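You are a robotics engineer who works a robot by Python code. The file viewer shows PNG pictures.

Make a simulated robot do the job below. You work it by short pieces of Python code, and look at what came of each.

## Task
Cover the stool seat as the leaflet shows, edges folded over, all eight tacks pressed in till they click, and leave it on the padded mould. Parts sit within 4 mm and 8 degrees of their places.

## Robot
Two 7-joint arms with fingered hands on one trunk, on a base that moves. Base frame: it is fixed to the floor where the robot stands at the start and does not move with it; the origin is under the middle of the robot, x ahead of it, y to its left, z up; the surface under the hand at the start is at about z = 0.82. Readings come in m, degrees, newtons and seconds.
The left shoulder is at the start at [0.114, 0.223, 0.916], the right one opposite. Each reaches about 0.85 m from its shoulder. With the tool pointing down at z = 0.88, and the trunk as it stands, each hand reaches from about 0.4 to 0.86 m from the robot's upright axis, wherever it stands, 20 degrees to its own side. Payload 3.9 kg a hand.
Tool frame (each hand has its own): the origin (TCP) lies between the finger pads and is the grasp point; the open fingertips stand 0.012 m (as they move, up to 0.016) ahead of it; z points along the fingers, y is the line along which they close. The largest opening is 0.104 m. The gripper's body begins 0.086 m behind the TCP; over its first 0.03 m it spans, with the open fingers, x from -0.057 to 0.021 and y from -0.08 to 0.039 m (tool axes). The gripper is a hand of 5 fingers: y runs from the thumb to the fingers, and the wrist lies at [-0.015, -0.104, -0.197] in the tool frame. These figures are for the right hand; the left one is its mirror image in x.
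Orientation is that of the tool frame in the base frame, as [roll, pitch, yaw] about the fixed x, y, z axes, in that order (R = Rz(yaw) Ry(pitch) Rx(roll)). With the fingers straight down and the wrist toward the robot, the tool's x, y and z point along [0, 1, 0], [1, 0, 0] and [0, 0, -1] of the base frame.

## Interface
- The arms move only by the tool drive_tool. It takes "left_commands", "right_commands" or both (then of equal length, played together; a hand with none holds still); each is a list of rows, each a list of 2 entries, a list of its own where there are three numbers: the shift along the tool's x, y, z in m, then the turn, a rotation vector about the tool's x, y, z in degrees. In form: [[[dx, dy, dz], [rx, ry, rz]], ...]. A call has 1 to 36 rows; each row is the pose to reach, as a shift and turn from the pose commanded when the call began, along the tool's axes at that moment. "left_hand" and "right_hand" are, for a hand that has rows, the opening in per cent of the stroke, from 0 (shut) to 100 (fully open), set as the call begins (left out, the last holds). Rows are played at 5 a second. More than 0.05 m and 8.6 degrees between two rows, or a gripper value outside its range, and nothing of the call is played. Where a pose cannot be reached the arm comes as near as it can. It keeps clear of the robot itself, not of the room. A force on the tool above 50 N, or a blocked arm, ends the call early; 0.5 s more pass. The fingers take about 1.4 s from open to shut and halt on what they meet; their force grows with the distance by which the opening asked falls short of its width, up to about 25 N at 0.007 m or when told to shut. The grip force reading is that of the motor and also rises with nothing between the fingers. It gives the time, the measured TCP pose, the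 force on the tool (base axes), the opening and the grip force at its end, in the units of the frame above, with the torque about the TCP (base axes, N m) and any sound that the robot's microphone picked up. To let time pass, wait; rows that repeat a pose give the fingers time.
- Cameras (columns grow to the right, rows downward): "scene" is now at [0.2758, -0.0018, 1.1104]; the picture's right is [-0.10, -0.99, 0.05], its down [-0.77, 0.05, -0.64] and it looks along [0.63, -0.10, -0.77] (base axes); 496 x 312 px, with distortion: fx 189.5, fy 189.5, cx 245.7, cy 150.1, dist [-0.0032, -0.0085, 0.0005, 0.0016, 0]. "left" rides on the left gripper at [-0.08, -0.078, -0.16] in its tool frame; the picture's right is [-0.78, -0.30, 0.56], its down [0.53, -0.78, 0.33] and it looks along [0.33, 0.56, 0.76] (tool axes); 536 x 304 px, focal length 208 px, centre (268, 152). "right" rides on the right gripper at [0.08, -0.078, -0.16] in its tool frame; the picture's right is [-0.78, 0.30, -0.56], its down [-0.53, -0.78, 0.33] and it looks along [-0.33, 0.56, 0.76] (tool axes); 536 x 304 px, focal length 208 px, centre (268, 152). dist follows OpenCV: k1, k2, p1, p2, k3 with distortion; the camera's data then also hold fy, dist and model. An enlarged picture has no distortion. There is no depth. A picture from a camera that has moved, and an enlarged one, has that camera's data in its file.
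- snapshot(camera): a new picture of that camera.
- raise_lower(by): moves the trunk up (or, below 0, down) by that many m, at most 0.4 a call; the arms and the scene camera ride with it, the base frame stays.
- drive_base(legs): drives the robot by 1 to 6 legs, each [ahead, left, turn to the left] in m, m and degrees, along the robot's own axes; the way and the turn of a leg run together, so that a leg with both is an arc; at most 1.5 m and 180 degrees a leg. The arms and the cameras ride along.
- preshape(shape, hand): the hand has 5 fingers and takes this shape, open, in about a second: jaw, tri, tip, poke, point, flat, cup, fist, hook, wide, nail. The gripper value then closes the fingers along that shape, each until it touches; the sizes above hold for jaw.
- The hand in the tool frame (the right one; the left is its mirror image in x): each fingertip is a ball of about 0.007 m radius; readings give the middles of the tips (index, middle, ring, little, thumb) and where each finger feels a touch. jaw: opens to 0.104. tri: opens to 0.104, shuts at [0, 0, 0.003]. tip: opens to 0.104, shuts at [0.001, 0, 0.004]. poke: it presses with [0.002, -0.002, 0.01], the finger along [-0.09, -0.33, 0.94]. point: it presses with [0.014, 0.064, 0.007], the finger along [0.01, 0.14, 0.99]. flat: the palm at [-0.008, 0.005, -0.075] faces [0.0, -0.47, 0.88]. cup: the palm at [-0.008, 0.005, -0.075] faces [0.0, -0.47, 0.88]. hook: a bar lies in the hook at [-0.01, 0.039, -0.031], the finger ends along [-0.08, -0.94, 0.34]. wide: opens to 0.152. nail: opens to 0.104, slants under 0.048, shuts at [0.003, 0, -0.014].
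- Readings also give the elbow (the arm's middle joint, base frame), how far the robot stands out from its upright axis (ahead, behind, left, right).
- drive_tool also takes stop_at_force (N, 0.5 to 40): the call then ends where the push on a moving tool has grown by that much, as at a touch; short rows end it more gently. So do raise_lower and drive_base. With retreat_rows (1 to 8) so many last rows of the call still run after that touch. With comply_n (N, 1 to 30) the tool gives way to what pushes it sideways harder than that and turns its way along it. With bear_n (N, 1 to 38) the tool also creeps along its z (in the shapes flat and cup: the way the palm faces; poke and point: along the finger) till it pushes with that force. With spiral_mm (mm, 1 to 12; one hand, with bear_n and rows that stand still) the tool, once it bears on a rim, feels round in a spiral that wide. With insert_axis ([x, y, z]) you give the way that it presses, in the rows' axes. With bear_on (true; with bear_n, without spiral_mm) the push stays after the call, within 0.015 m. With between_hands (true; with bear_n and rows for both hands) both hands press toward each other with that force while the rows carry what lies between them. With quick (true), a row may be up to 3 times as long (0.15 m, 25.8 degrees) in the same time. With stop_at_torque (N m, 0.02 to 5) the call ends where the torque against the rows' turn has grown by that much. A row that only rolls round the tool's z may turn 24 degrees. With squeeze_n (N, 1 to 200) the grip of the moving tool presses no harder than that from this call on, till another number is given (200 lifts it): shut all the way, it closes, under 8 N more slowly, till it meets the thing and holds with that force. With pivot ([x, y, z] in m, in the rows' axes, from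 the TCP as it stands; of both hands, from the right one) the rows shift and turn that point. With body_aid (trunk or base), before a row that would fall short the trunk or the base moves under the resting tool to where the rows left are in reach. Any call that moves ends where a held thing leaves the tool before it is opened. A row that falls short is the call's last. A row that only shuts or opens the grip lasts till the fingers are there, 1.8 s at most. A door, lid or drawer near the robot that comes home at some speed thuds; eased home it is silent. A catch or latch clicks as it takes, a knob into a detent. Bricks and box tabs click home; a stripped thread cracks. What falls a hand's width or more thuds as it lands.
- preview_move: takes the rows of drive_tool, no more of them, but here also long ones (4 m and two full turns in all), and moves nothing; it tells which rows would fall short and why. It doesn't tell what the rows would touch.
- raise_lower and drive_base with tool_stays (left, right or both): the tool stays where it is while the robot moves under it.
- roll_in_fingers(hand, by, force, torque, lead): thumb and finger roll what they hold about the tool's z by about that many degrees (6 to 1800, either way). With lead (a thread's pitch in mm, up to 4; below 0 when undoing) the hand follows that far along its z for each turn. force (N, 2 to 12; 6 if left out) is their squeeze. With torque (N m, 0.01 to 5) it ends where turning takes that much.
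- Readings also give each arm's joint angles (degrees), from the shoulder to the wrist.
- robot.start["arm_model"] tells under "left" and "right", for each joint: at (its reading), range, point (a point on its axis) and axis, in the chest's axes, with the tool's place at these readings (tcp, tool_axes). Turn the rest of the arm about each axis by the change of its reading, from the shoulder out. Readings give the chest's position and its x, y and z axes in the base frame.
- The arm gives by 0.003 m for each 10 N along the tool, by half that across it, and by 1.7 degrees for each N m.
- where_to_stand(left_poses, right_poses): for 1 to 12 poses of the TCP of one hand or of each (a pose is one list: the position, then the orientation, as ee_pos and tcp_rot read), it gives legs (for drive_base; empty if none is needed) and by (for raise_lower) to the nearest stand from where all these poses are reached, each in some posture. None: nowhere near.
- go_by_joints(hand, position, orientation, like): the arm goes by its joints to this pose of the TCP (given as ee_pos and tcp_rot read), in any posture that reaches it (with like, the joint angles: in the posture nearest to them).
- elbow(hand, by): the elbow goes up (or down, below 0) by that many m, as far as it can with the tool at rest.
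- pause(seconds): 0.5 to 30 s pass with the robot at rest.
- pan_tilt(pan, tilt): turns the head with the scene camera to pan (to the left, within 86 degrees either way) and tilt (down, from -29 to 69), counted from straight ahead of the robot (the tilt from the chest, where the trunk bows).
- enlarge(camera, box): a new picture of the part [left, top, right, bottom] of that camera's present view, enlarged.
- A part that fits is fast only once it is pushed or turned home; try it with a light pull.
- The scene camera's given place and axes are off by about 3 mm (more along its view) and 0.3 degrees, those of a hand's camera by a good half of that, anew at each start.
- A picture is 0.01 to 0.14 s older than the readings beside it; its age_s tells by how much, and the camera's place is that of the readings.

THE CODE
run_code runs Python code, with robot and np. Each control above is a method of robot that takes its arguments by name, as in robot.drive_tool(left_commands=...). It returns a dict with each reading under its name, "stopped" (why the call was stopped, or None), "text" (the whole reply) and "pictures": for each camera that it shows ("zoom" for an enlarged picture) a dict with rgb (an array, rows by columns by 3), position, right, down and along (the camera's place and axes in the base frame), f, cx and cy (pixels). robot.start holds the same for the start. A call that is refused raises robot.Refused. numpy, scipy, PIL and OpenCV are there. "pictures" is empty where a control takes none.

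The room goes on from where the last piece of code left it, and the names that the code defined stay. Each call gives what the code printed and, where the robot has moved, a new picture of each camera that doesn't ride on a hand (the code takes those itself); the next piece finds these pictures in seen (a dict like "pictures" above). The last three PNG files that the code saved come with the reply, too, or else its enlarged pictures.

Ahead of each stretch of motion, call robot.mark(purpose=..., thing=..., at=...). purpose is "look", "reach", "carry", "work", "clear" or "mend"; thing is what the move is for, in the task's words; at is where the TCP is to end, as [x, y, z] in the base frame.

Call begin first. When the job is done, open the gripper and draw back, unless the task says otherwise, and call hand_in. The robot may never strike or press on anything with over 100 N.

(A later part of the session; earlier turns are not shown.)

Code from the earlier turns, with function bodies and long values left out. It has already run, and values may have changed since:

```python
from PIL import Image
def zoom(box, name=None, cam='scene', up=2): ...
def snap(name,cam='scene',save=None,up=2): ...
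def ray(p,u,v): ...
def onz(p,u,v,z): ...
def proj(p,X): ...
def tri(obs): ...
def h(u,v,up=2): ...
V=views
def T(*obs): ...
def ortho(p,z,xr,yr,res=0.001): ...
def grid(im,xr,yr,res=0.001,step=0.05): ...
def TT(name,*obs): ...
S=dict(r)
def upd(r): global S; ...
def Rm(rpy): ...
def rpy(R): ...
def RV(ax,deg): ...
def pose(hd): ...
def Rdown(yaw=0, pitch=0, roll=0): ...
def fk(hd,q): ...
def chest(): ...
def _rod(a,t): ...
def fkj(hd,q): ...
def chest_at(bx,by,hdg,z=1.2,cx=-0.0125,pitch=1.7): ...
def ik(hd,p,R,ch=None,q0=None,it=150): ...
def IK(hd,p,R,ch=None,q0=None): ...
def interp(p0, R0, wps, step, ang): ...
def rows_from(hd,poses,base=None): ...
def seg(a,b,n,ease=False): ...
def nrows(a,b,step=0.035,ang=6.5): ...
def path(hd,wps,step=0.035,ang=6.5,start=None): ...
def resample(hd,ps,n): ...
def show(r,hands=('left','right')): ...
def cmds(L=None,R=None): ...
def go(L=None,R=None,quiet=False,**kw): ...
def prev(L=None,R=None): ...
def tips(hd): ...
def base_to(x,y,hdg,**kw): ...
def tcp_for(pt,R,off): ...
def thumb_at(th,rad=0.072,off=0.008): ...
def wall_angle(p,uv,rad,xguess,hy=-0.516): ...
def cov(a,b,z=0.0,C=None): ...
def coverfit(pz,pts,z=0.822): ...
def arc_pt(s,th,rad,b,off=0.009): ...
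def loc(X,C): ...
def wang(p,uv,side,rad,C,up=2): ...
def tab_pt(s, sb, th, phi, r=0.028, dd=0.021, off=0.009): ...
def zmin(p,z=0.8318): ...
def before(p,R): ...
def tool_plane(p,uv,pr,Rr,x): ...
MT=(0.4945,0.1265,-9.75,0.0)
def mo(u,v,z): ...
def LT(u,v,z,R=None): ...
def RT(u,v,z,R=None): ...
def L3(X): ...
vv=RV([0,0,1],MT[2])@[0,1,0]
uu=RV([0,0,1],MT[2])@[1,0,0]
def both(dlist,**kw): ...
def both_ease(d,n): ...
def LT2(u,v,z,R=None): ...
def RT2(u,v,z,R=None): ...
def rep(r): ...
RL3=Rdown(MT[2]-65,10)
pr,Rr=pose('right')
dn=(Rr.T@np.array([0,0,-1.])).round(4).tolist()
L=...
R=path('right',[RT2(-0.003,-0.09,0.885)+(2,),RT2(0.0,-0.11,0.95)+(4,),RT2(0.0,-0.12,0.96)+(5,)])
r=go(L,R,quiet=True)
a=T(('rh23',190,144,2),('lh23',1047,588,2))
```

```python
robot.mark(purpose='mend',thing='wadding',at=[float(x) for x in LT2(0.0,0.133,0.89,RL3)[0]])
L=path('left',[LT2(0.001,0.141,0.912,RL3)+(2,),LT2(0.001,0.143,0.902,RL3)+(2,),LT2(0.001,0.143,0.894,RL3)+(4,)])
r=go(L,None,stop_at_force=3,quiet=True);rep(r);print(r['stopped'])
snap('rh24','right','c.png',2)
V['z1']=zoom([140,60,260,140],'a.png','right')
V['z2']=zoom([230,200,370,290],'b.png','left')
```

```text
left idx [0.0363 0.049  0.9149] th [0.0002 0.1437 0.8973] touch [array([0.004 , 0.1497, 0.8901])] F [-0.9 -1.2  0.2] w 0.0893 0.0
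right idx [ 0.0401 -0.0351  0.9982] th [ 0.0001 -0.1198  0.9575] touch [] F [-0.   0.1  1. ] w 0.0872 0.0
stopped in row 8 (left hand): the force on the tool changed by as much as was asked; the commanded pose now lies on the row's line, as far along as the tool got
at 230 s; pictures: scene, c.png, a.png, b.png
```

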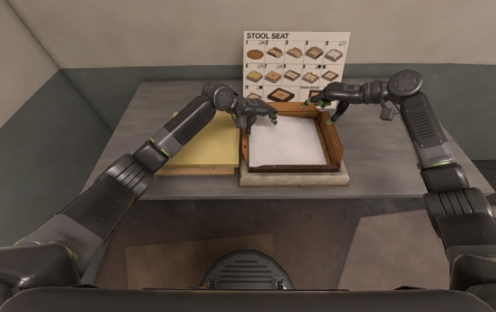

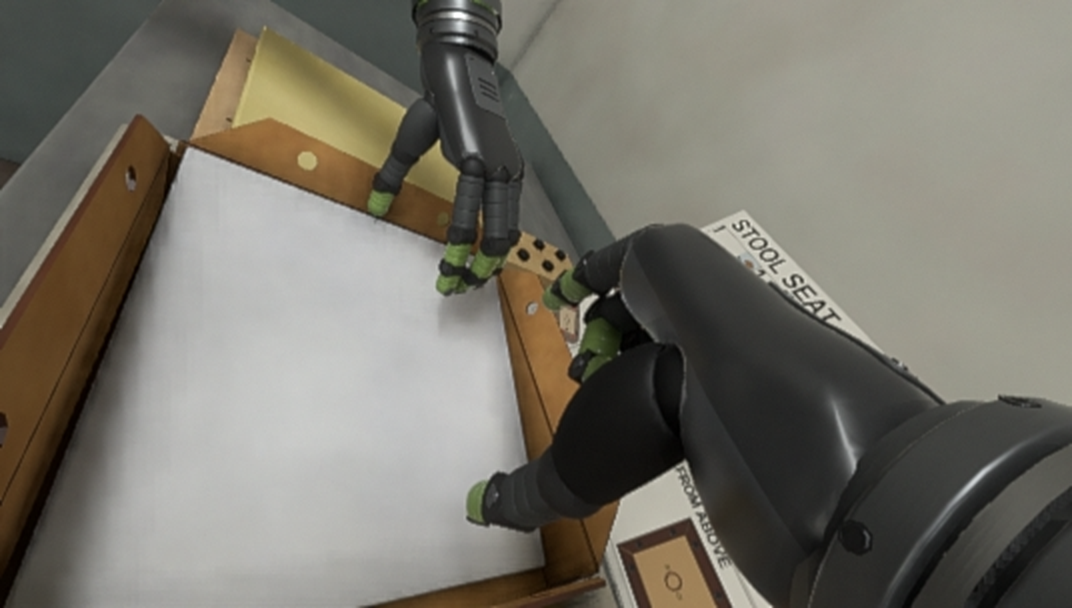

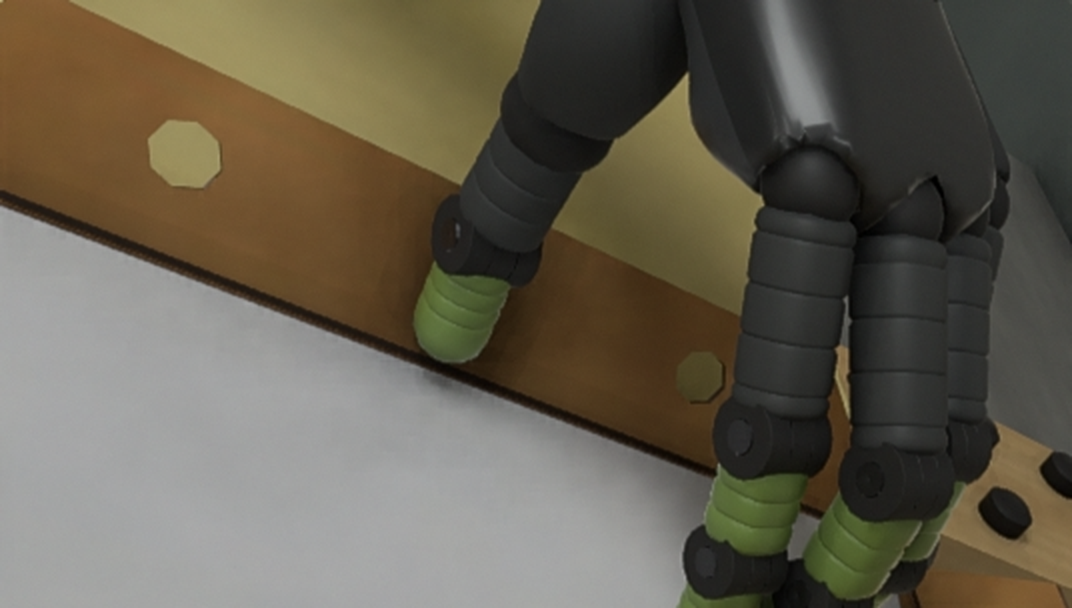

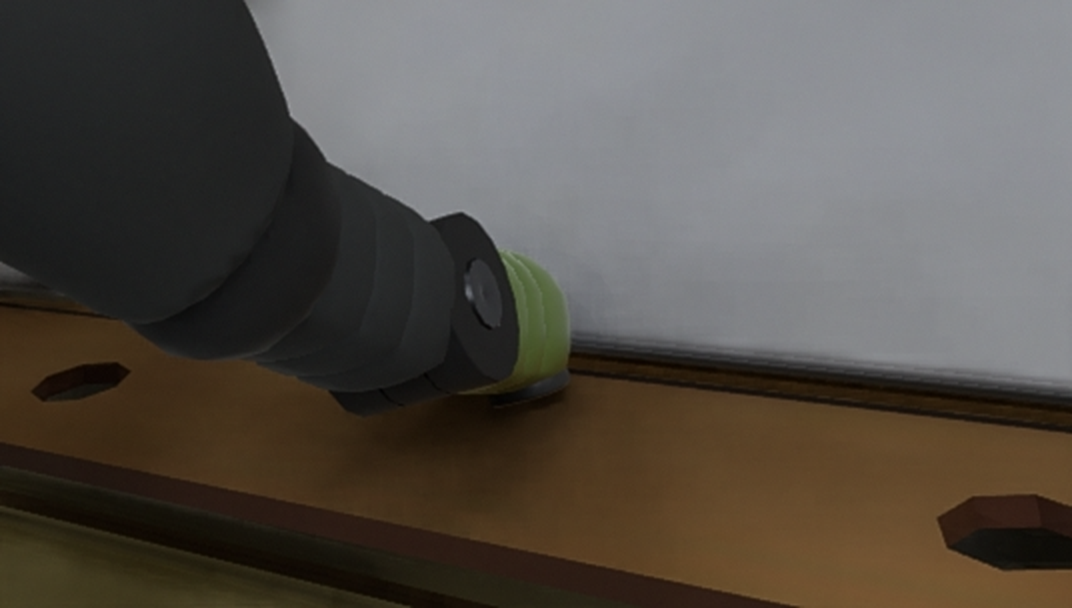

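```python
L=path('left',[LT2(0.001,0.1418,0.8945,RL3)+(2,),LT2(0.001,0.141,0.8895,RL3)+(4,)])
r=go(L,None,stop_at_force=4,quiet=True);rep(r);print(r['stopped'])
V['z1']=zoom([140,60,260,140],'a.png','right')
V['z2']=zoom([230,200,370,290],'b.png','left')
```

```text
left idx [0.039  0.0461 0.909 ] th [0.002  0.1404 0.8916] touch [array([0.0035, 0.1456, 0.8849])] F [ 0.2 -1.1  2.3] w 0.0901 0.2
right idx [ 0.0399 -0.0353  0.9983] th [-0.0001 -0.1199  0.9576] touch [] F [0.8 0.1 0. ] w 0.0872 0.2
stopped in row 6 (left hand): the force on the tool changed by as much as was asked; the commanded pose now lies on the row's line, as far along as the tool got
at 232 s; pictures: scene, a.png, b.png
```

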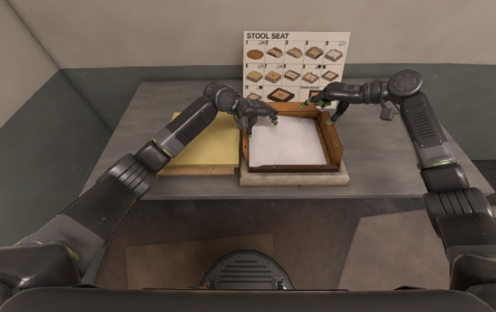

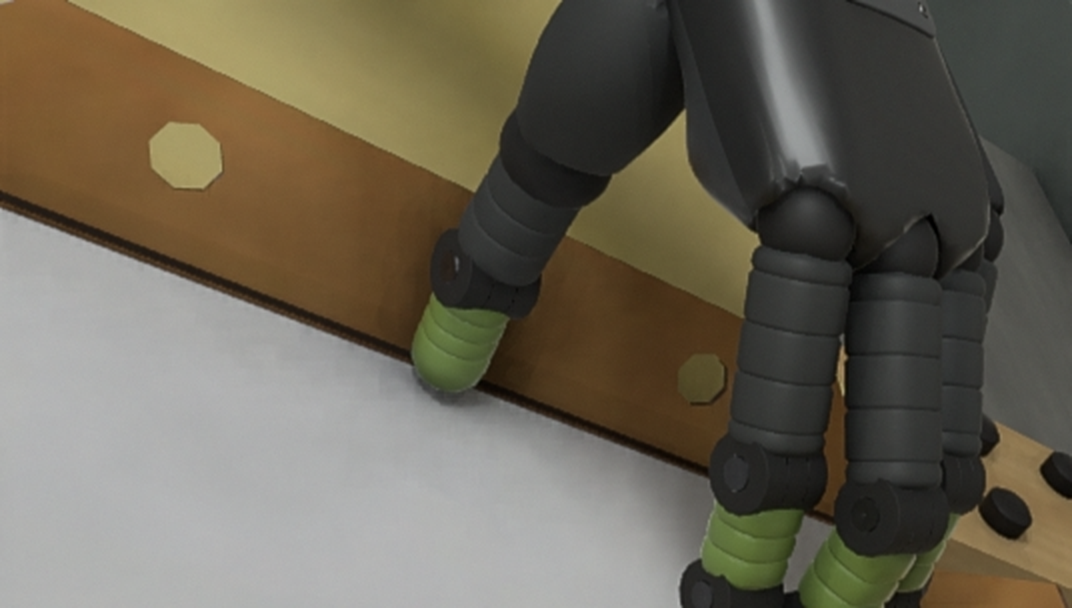

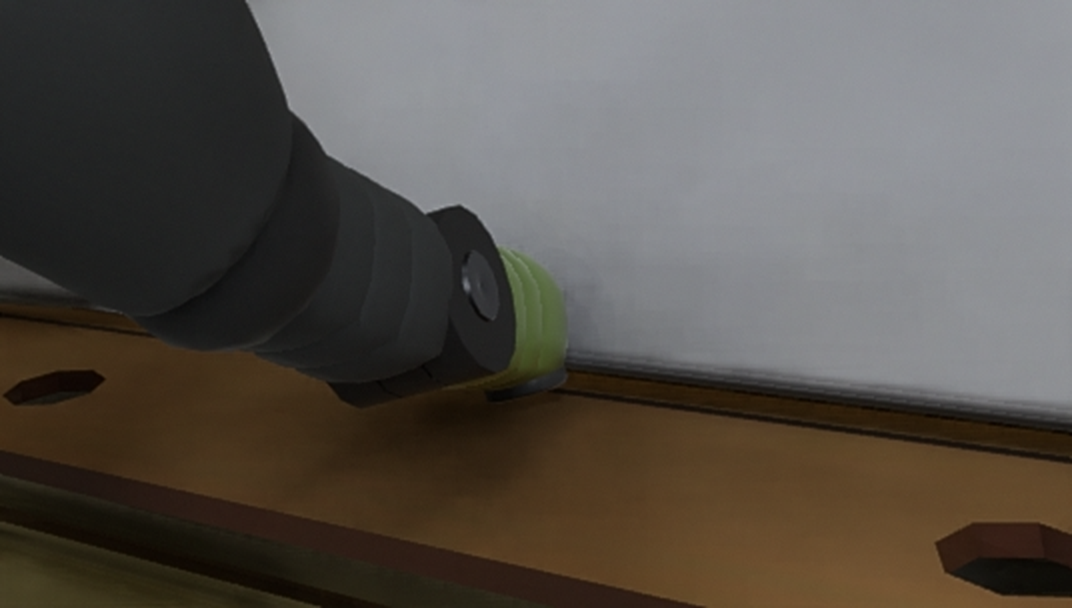

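```python
def vz(obs):
    A=[];b=[]
    for n,x,y in obs:
        o,d=ray(V[n],*h(x,y));o=L3(o);d=RV([0,0,1],-MT[2])@d
        A.append([d[2],-d[1]]);b.append(d[2]*o[1]-d[1]*o[2])
    return np.linalg.lstsq(np.array(A),np.array(b),rcond=None)[0]
print('plate top edge',vz([('z1',200,276),('z2',800,380)]),vz([('z1',350,336),('z2',650,362)]))
print('crease',vz([('z1',200,264),('z2',800,425)]),vz([('z1',350,324),('z2',650,402)]))
im=Image.fromarray(V['z1']['rgb']).crop((50,100,200,190)).resize((1050,630),Image.BICUBIC);im.save('a.png')
im=Image.fromarray(V['z2']['rgb']).crop((270,150,420,240)).resize((1050,630),Image.BICUBIC);im.save('b.png')
```

```text
plate top edge [0.141  0.8898] [0.1409 0.8894]
crease [0.1452 0.8898] [0.1449 0.8897]
at 232 s; pictures: a.png, b.png
```

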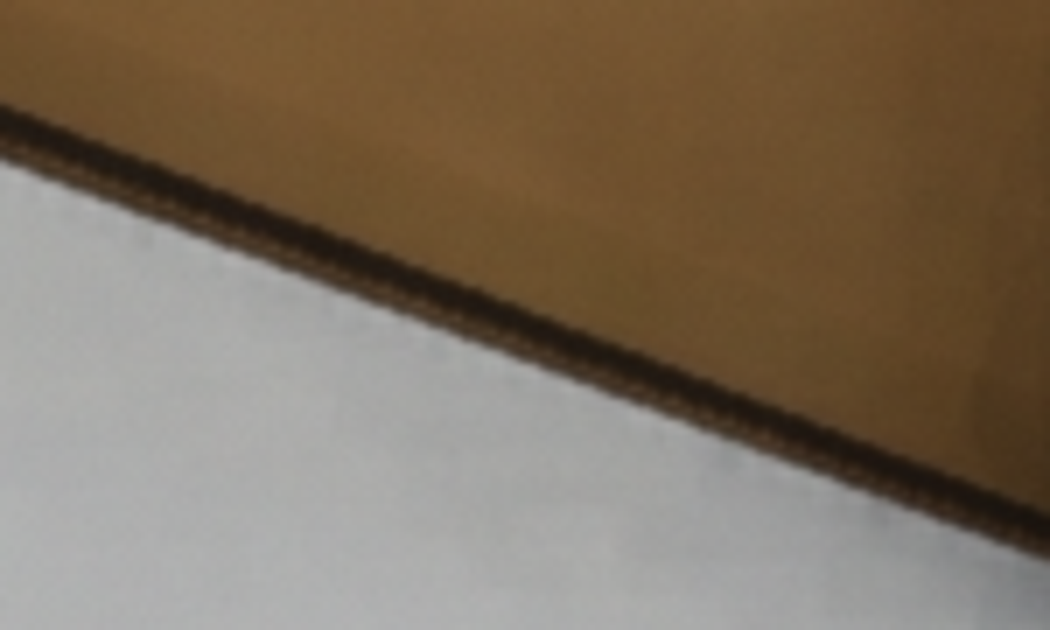

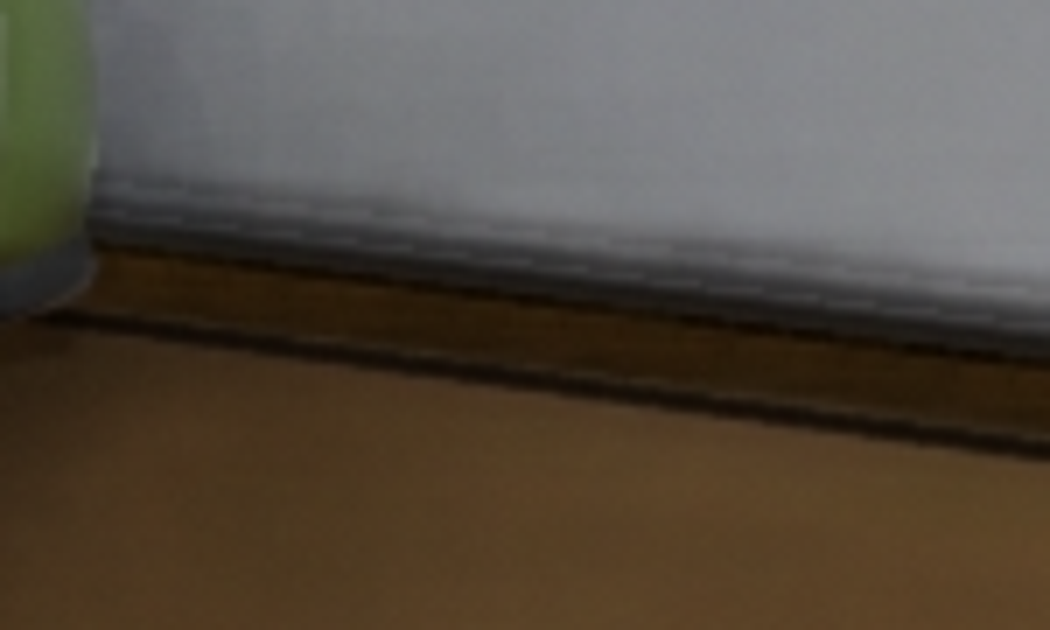

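```python
L=path('left',[LT2(0.001,0.139,0.8895,RL3)+(2,),LT2(0.001,0.131,0.888,RL3)+(2,)])
r=go(L,None,quiet=True);rep(r);print(r['stopped'],[l for l in r['text'].split('\n') if 'sound' in l or 'heard' in l])
snap('rh25','right','c.png',2)
snap('lh25','left','b.png',2)
V['pw16']=zoom([190,70,410,208],'a.png')
```

```text
left idx [0.0397 0.0388 0.9048] th [0.0017 0.1384 0.8894] touch [array([0.0001, 0.1398, 0.8826])] F [0.1 1.7 4.5] w 0.0885 0.0
right idx [ 0.0404 -0.0345  0.9969] th [ 0.0004 -0.1192  0.9562] touch [] F [ 0.7  1.1 -0.3] w 0.0872 0.1
None []
at 233 s; pictures: scene, c.png, b.png, a.png
```

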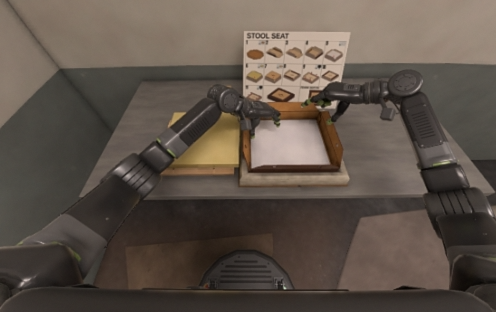

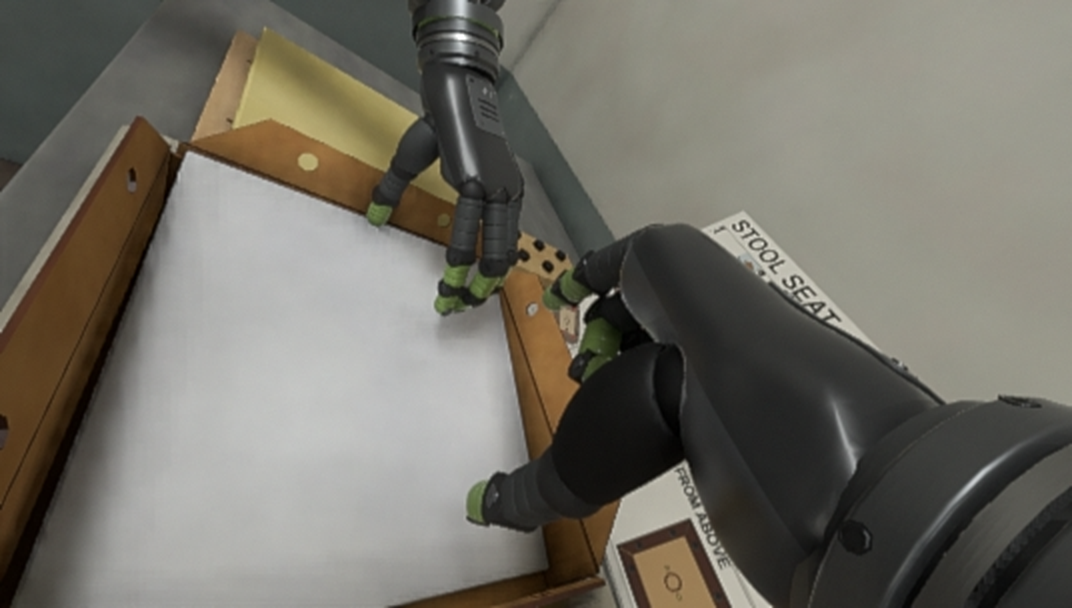

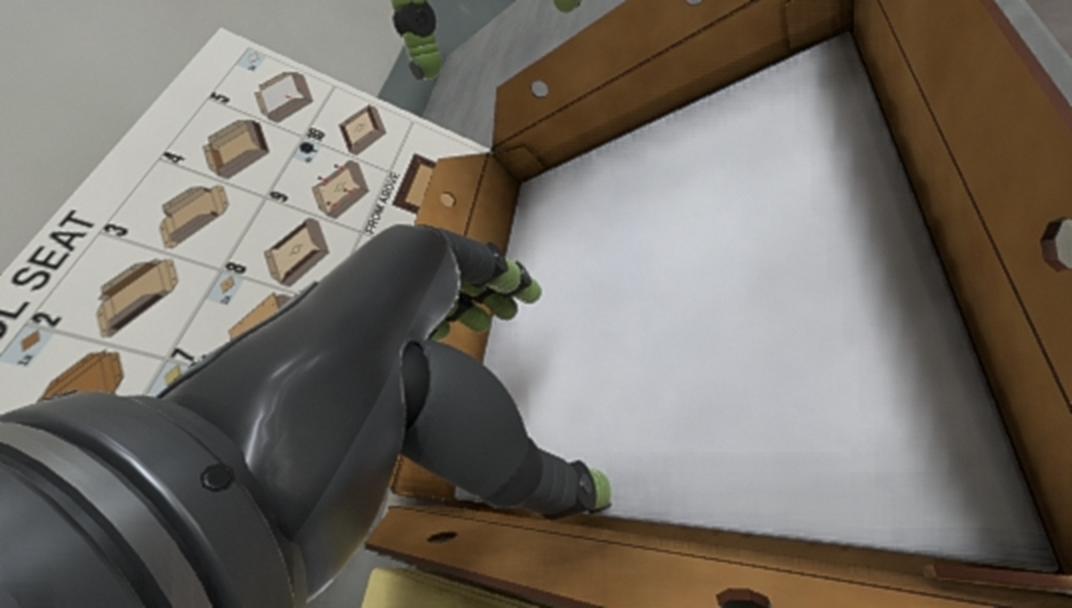

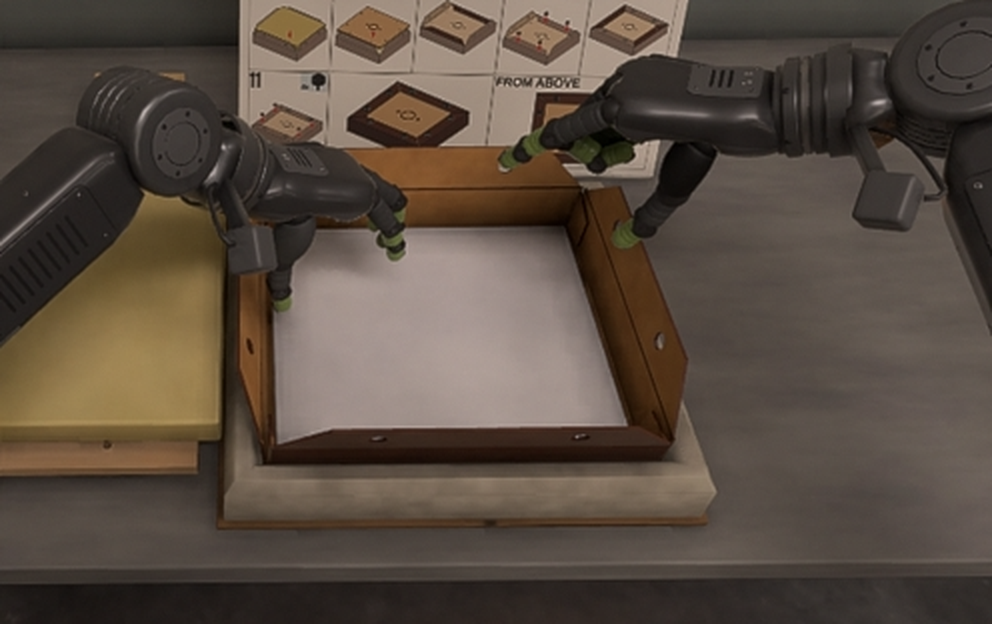

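```python
r=robot.snapshot(camera='right');print({k:r[k] for k in r if k.endswith('ee_pos') or k.endswith('force')})
snap('rh26','right','c.png',2)
snap('lh26','left','b.png',2)
V['pw17']=zoom([190,70,410,208],'a.png')
```

```text
{}
at 233 s; pictures: c.png, b.png, a.png
```

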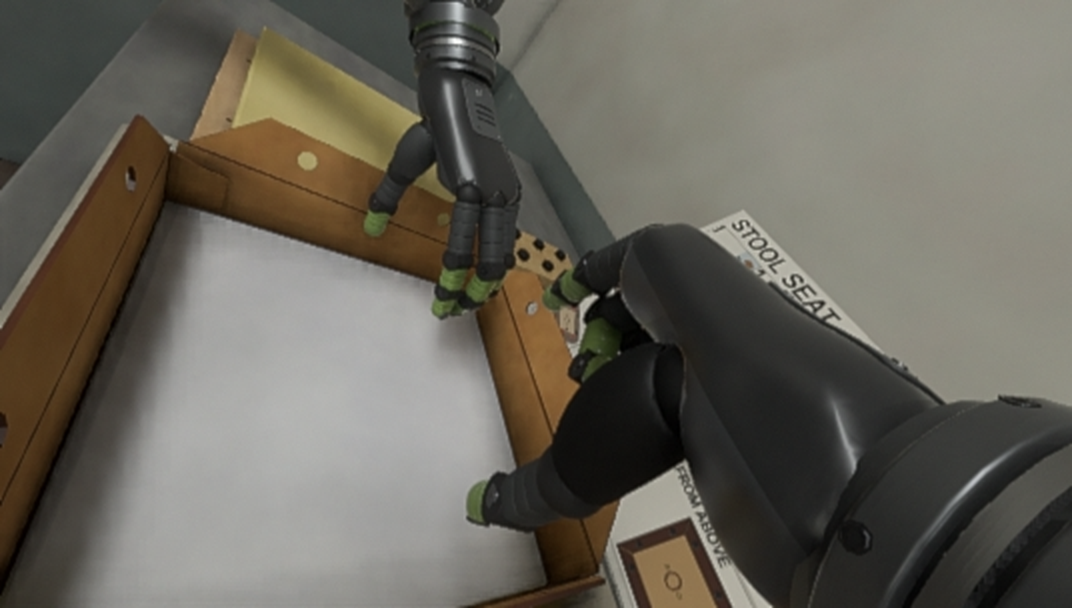

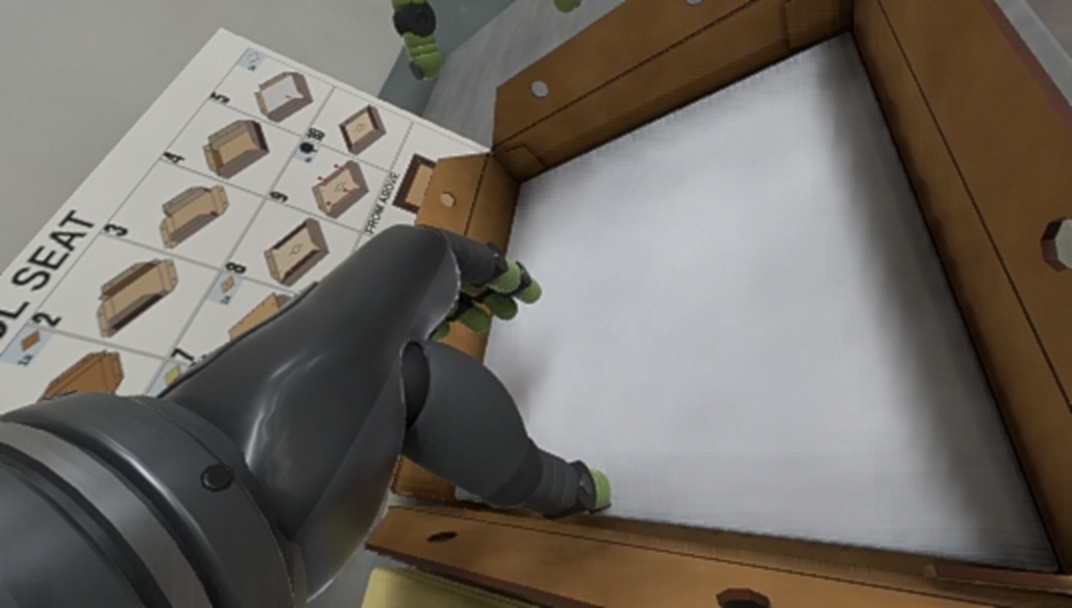

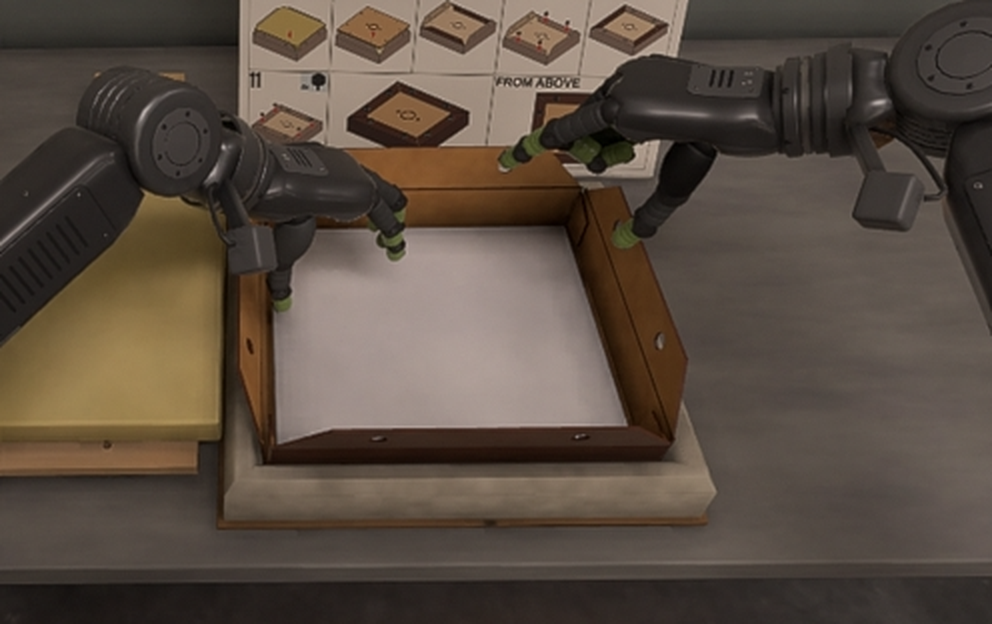

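```python
def P(n,x,y,z): return np.round(L3(onz(V[n],*h(x,y),z)),4)
print('wad lh',[P('lh26',*q,0.841) for q in ((521,183),(851,32),(1058,570),(455,497))])
print('wad rh',[P('rh26',*q,0.841) for q in ((166,201),(546,586))])
print('wad sc',[P('pw17',*q,0.841) for q in ((563,226),(627,426),(277,440),(320,228))])
print('crease lh far',[P('lh26',*q,0.884) for q in ((490,153),(477,220))],'right',[P('lh26',*q,0.884) for q in ((497,147),(780,-1))],'near',[P('lh26',*q,0.884) for q in ((880,0),(1070,432))],'left',[P('lh26',*q,0.884) for q in ((400,507),(900,580))])
print('crease rh near',[P('rh26',*q,0.884) for q in ((168,152),(0,478))],'left',[P('rh26',*q,0.884) for q in ((190,144),(440,240))],'far',[P('rh26',*q,0.884) for q in ((503,275),(548,440))])
V['z1']=zoom([50,60,140,120],'a.png','right')
V['z2']=zoom([225,55,305,110],'b.png','left')
V['z3']=zoom([446,244,536,304],'c.png','left')
```

```text
wad lh [array([ 0.1321, -0.1457,  0.841 ]), array([-0.1258, -0.1414,  0.841 ]), array([-0.1252,  0.1327,  0.841 ]), array([0.1281, 0.1326, 0.841 ])]
wad rh [array([-0.1279,  0.1369,  0.841 ]), array([ 0.1282, -0.1404,  0.841 ])]
wad sc [array([ 0.1363, -0.1418,  0.841 ]), array([-0.0885, -0.1414,  0.841 ]), array([-0.0982,  0.1347,  0.841 ]), array([0.1374, 0.0883, 0.841 ])]
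crease lh far [array([ 0.1333, -0.1447,  0.884 ]), array([ 0.1252, -0.0633,  0.884 ])] right [array([ 0.1255, -0.1479,  0.884 ]), array([-0.0959, -0.137 ,  0.884 ])] near [array([-0.1318, -0.0929,  0.884 ]), array([-0.1289,  0.1052,  0.884 ])] left [array([0.1229, 0.1435, 0.884 ]), array([-0.0897,  0.142 ,  0.884 ])]
crease rh near [array([-0.1331,  0.1322,  0.884 ]), array([-0.1356, -0.077 ,  0.884 ])] left [array([-0.125 ,  0.1502,  0.884 ]), array([0.0691, 0.1532, 0.884 ])] far [array([0.1431, 0.1347, 0.884 ]), array([ 0.1289, -0.0542,  0.884 ])]
at 233 s; pictures: a.png, b.png, c.png
```

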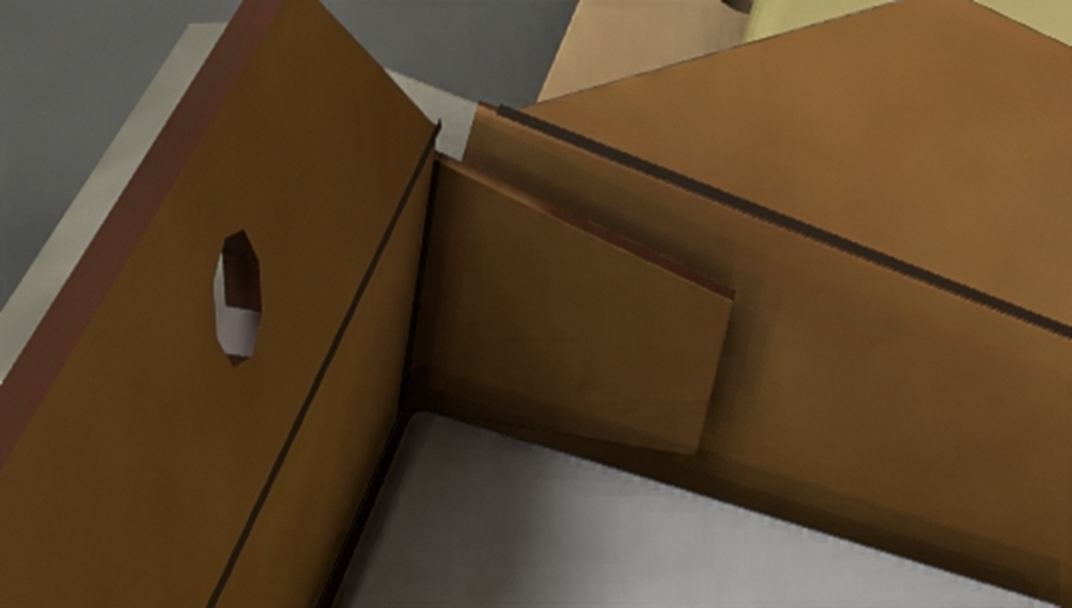

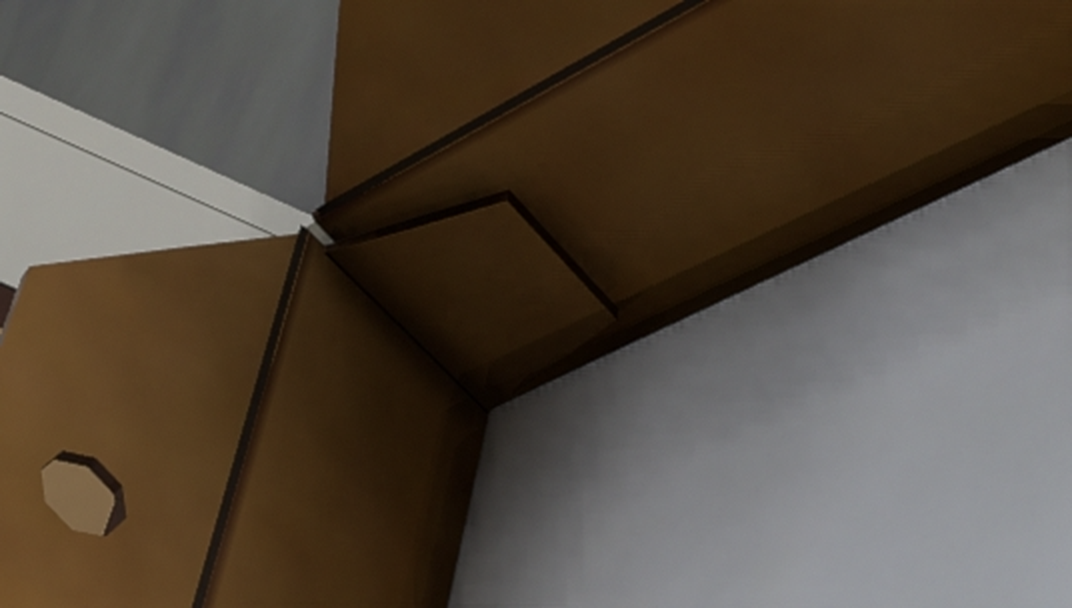

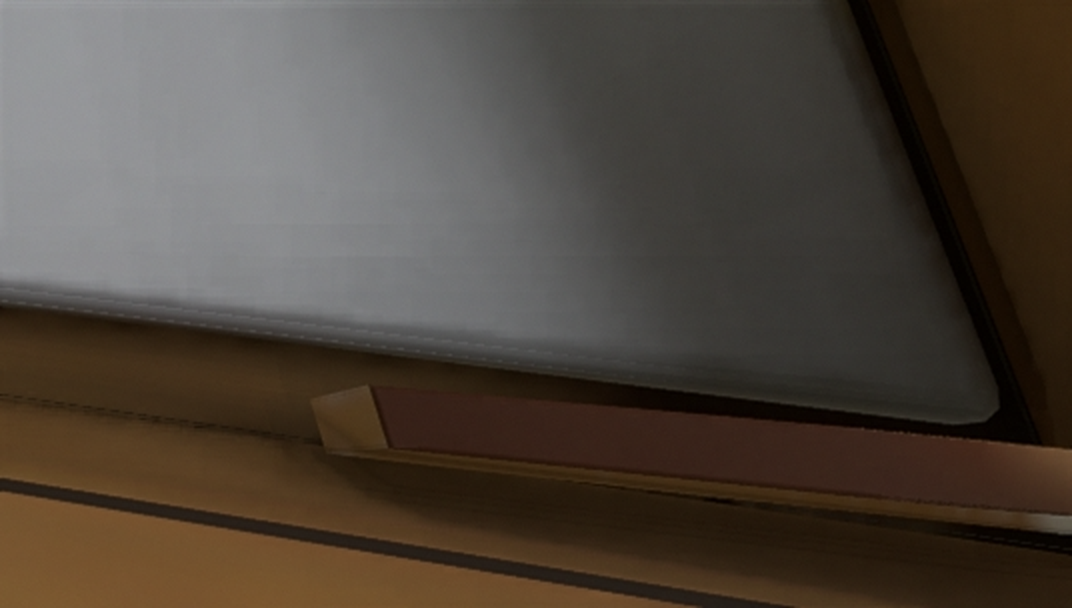

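```python
print('left: wad top edge',P('z3',100,297,0.841),P('z3',700,385,0.841),'wad bottom',P('z3',100,314,0.835),'crease',P('z3',100,406,0.835),P('z3',300,437,0.835))
print('near: wad top',P('z3',928,200,0.841),P('z3',850,10,0.841),'crease',P('z3',947,200,0.835),P('z3',1030,420,0.835), P('z3',868,10,0.835))
print('rh near: wad',P('z1',335,595,0.841),P('z1',400,450,0.841),'crease',P('z1',322,595,0.835),P('z1',395,435,0.835))
V['z4']=zoom([240,255,320,304],'a.png','right')
V['z5']=zoom([385,0,465,50],'b.png','left')
```

```text
left: wad top edge [-0.0859  0.1322  0.841 ] [-0.1135  0.1331  0.841 ] wad bottom [-0.0855  0.1329  0.835 ] crease [-0.0844  0.1384  0.835 ] [-0.0946  0.1386  0.835 ]
near: wad top [-0.1257  0.122   0.841 ] [-0.1255  0.1118  0.841 ] crease [-0.1275  0.1212  0.835 ] [-0.1273  0.1325  0.835 ] [-0.1273  0.1108  0.835 ]
rh near: wad [-0.1277  0.0968  0.841 ] [-0.1274  0.1276  0.841 ] crease [-0.1293  0.1025  0.835 ] [-0.1289  0.1375  0.835 ]
at 233 s; pictures: a.png, b.png
```

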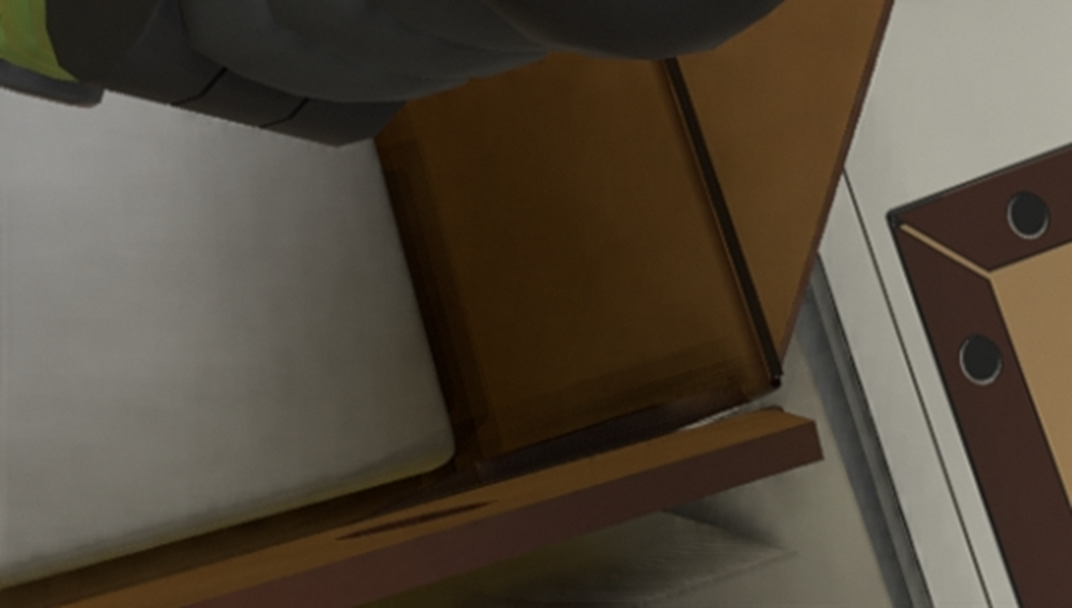

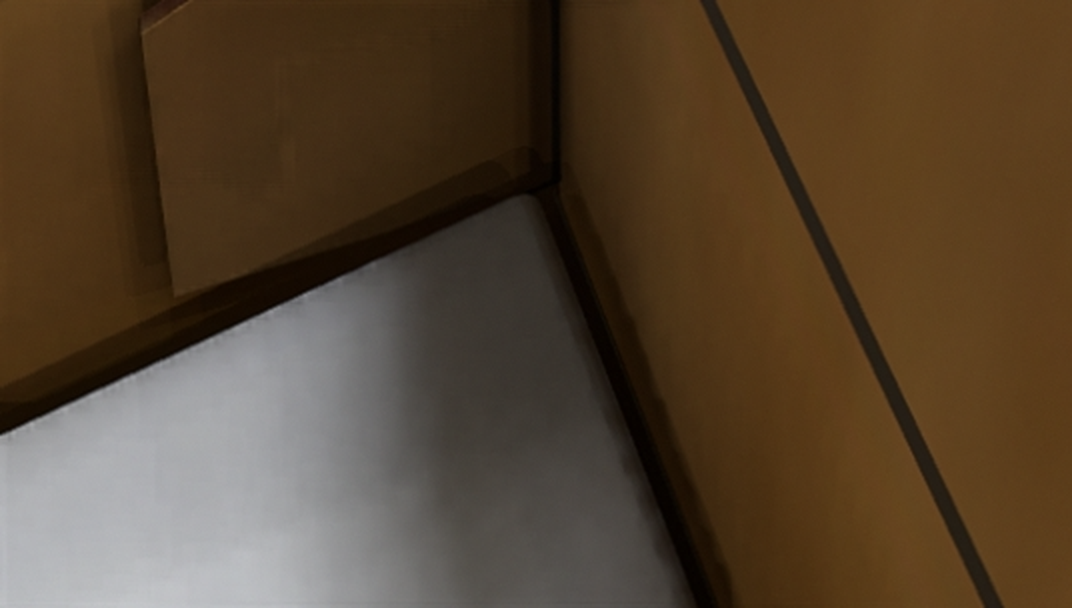

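```python
upd(robot.pause(seconds=0.5)) if False else None
RL4=Rdown(MT[2]-55,-4)
FM=np.array([0.0025,0.059,0.0035])  # left: between index and middle, fully open
def LF(u,v,z,R=None): R=RL4 if R is None else R; return (tcp_for(mo(u,v,z),R,FM),R)
# the left hand settled after the last reading: true pose from its camera
pc=V['lh26'];cp=np.array([-0.08,-0.078,-0.16])
pl,Rl=pose('left');print(np.array(pc['position'])-(pl+Rl@cp))
cmd=LT2(0.001,0.131,0.888,RL3)
robot.mark(purpose='clear',thing='wadding',at=[float(x) for x in LF(0.0265,0.16,0.95)[0]])
print(L3(np.array(S['robot x, y, heading'][:2]+[0])))
S['left_ee_pos']=list(cmd[0])
L=path('left',[LT2(0.001,0.125,0.93,RL3)+(2,),LF(0.0265,0.12,0.955)+(4,)])
prev(L,None)
```

```text
[-0.0005 -0.0031 -0.0042]
[-0.5196  0.1658  0.    ]
every row is in reach
left fingertips at the last pose, as now bent (base frame): [[0.529, 0.245, 0.953], [0.545, 0.252, 0.953], [0.56, 0.258, 0.957], [0.574, 0.266, 0.973], [0.49, 0.338, 0.961]]
at 233 s; pictures: scene
```

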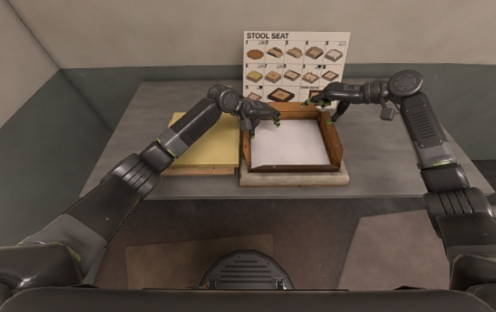

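```python
L=path('left',[LT2(0.001,0.122,0.91,RL3)+(1,),LT2(0.001,0.122,0.938,RL3)+(1,),LF(0.0265,0.12,0.955)+(4,)])
r=go(L,None,left_hand=100,quiet=True);rep(r);print(r['stopped'])
robot.mark(purpose='reach',thing='foam',at=[float(x) for x in LF(0.0265,0.36,0.879)[0]])
b=mo(-0.52,0.35,0);base_to(b[0],b[1],MT[2])
rep(S)
V['pf']=zoom([140,70,360,208],'a.png')
snap('lh27','left','b.png',2);snap('rh27','right','c.png',2)
```

```text
left idx [0.0179 0.1181 0.952 ] th [-0.0434  0.2173  0.9608] touch [] F [-0.  -0.3 -0.4] w 0.1029 0.1
right idx [ 0.0407 -0.0366  0.997 ] th [ 0.0007 -0.1212  0.9563] touch [] F [0.1 0.3 0. ] w 0.0872 0.1
None
base [0.0412, 0.5602, -9.9] None
left idx [0.0204 0.3013 0.9504] th [-0.0405  0.4007  0.9597] touch [array([-0.0409,  0.4005,  0.9539])] F [-0.6 -0.   0.4] w 0.1029 0.1
right idx [0.0415 0.1477 0.9962] th [0.0014 0.0629 0.956 ] touch [array([-0.0036,  0.0612,  0.9457])] F [ 0.2 -0.4  1.3] w 0.0872 0.0
at 237 s; pictures: scene, a.png, b.png, c.png
```

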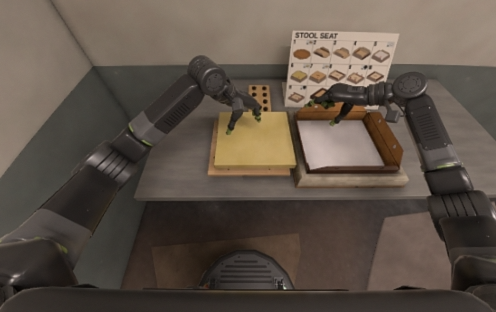

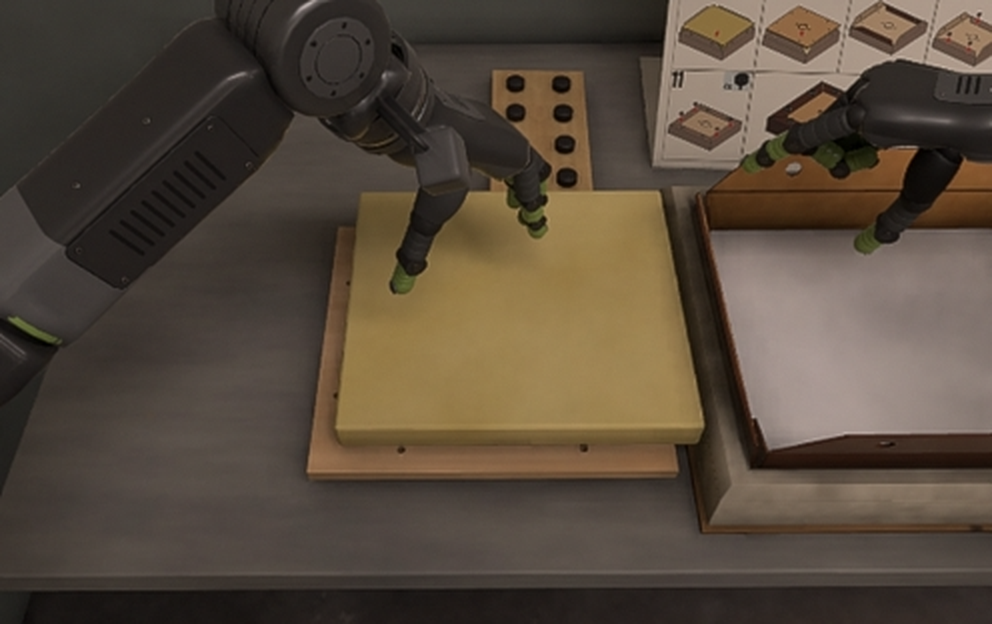

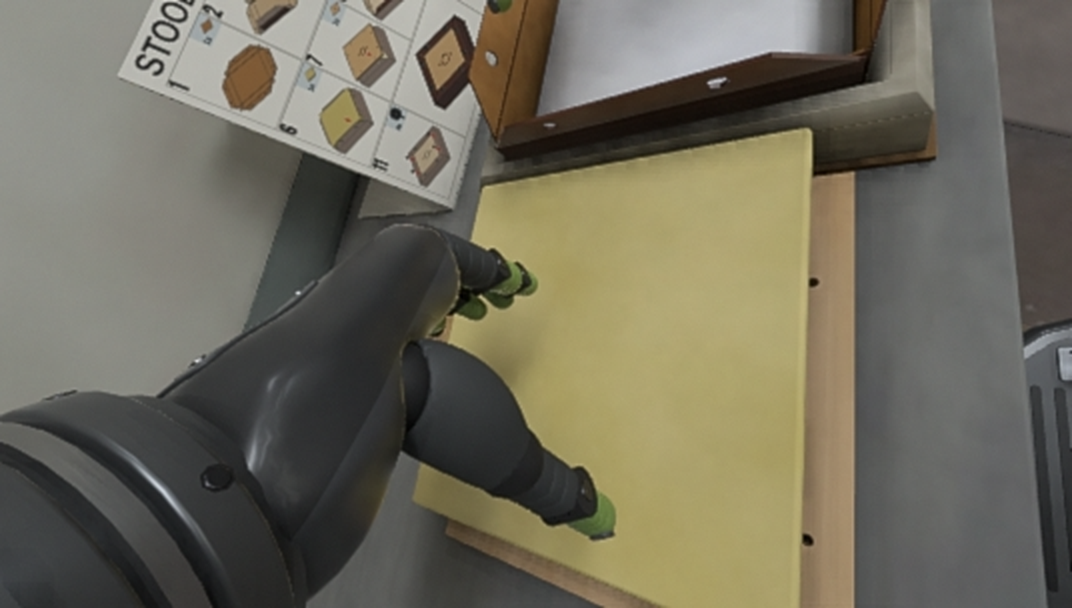

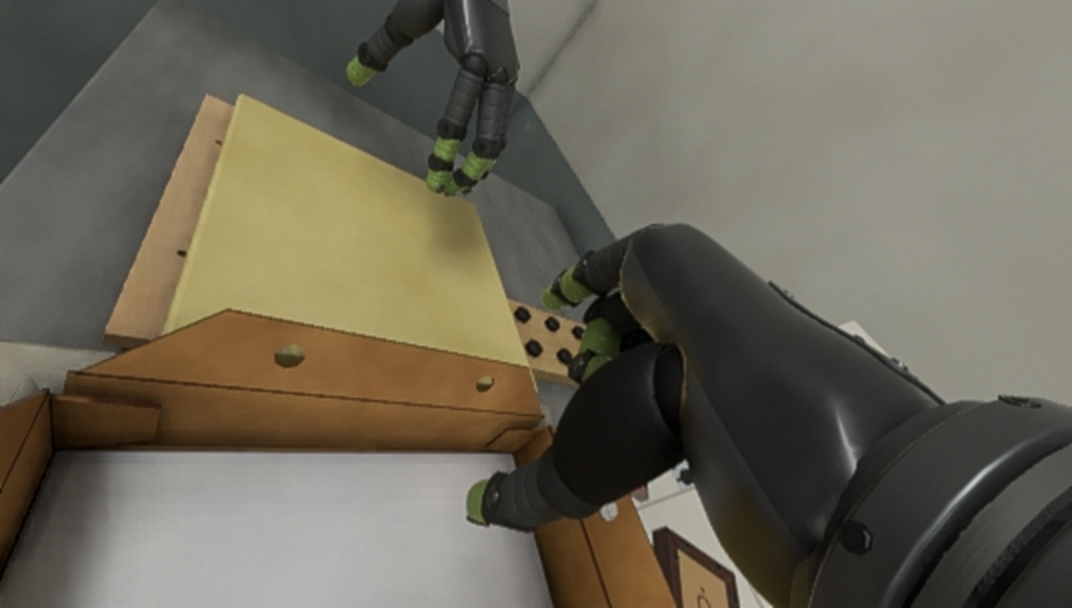

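```python
L=path('left',[LF(0.0265,0.345,0.90)+(2,),LF(0.0265,0.352,0.882)+(2,)])
r=go(L,None,quiet=True);rep(r);print(r['stopped'])
robot.mark(purpose='work',thing='foam',at=[float(x) for x in LF(0.008,0.394,0.879)[0]])
pl,Rl=pose('left');d=-0.018*uu+0.042*vv
L=path('left',[(pl+[0,0,-0.003],Rl,1),(pl+[0,0,-0.003],Rl,1),(pl+[0,0,-0.003]+d,Rl,6)])
r=go(L,None,bear_n=3,quiet=True);rep(r);print(r['stopped'])
V['pf']=zoom([140,70,360,208],'a.png')
snap('lh28','left','b.png',2);snap('rh28','right','c.png',2)
```

```text
left idx [0.0132 0.3484 0.8825] th [-0.0476  0.4477  0.8932] touch [] F [ 0.3 -0.  -0.3] w 0.1029 0.0
right idx [0.0416 0.1478 0.9962] th [0.0015 0.063  0.956 ] touch [] F [-1.2 -0.5  0.1] w 0.0872 0.1
None
left idx [-0.0045  0.3895  0.8803] th [-0.0646  0.4882  0.8893] touch [array([0.0111, 0.3949, 0.8725])] F [ 0.4 -0.5  2.9] w 0.1031 0.1
right idx [0.0414 0.148  0.9963] th [0.0012 0.0631 0.9561] touch [] F [0.6 0.3 0.5] w 0.0872 0.1
None
at 241 s; pictures: scene, a.png, b.png, c.png
```

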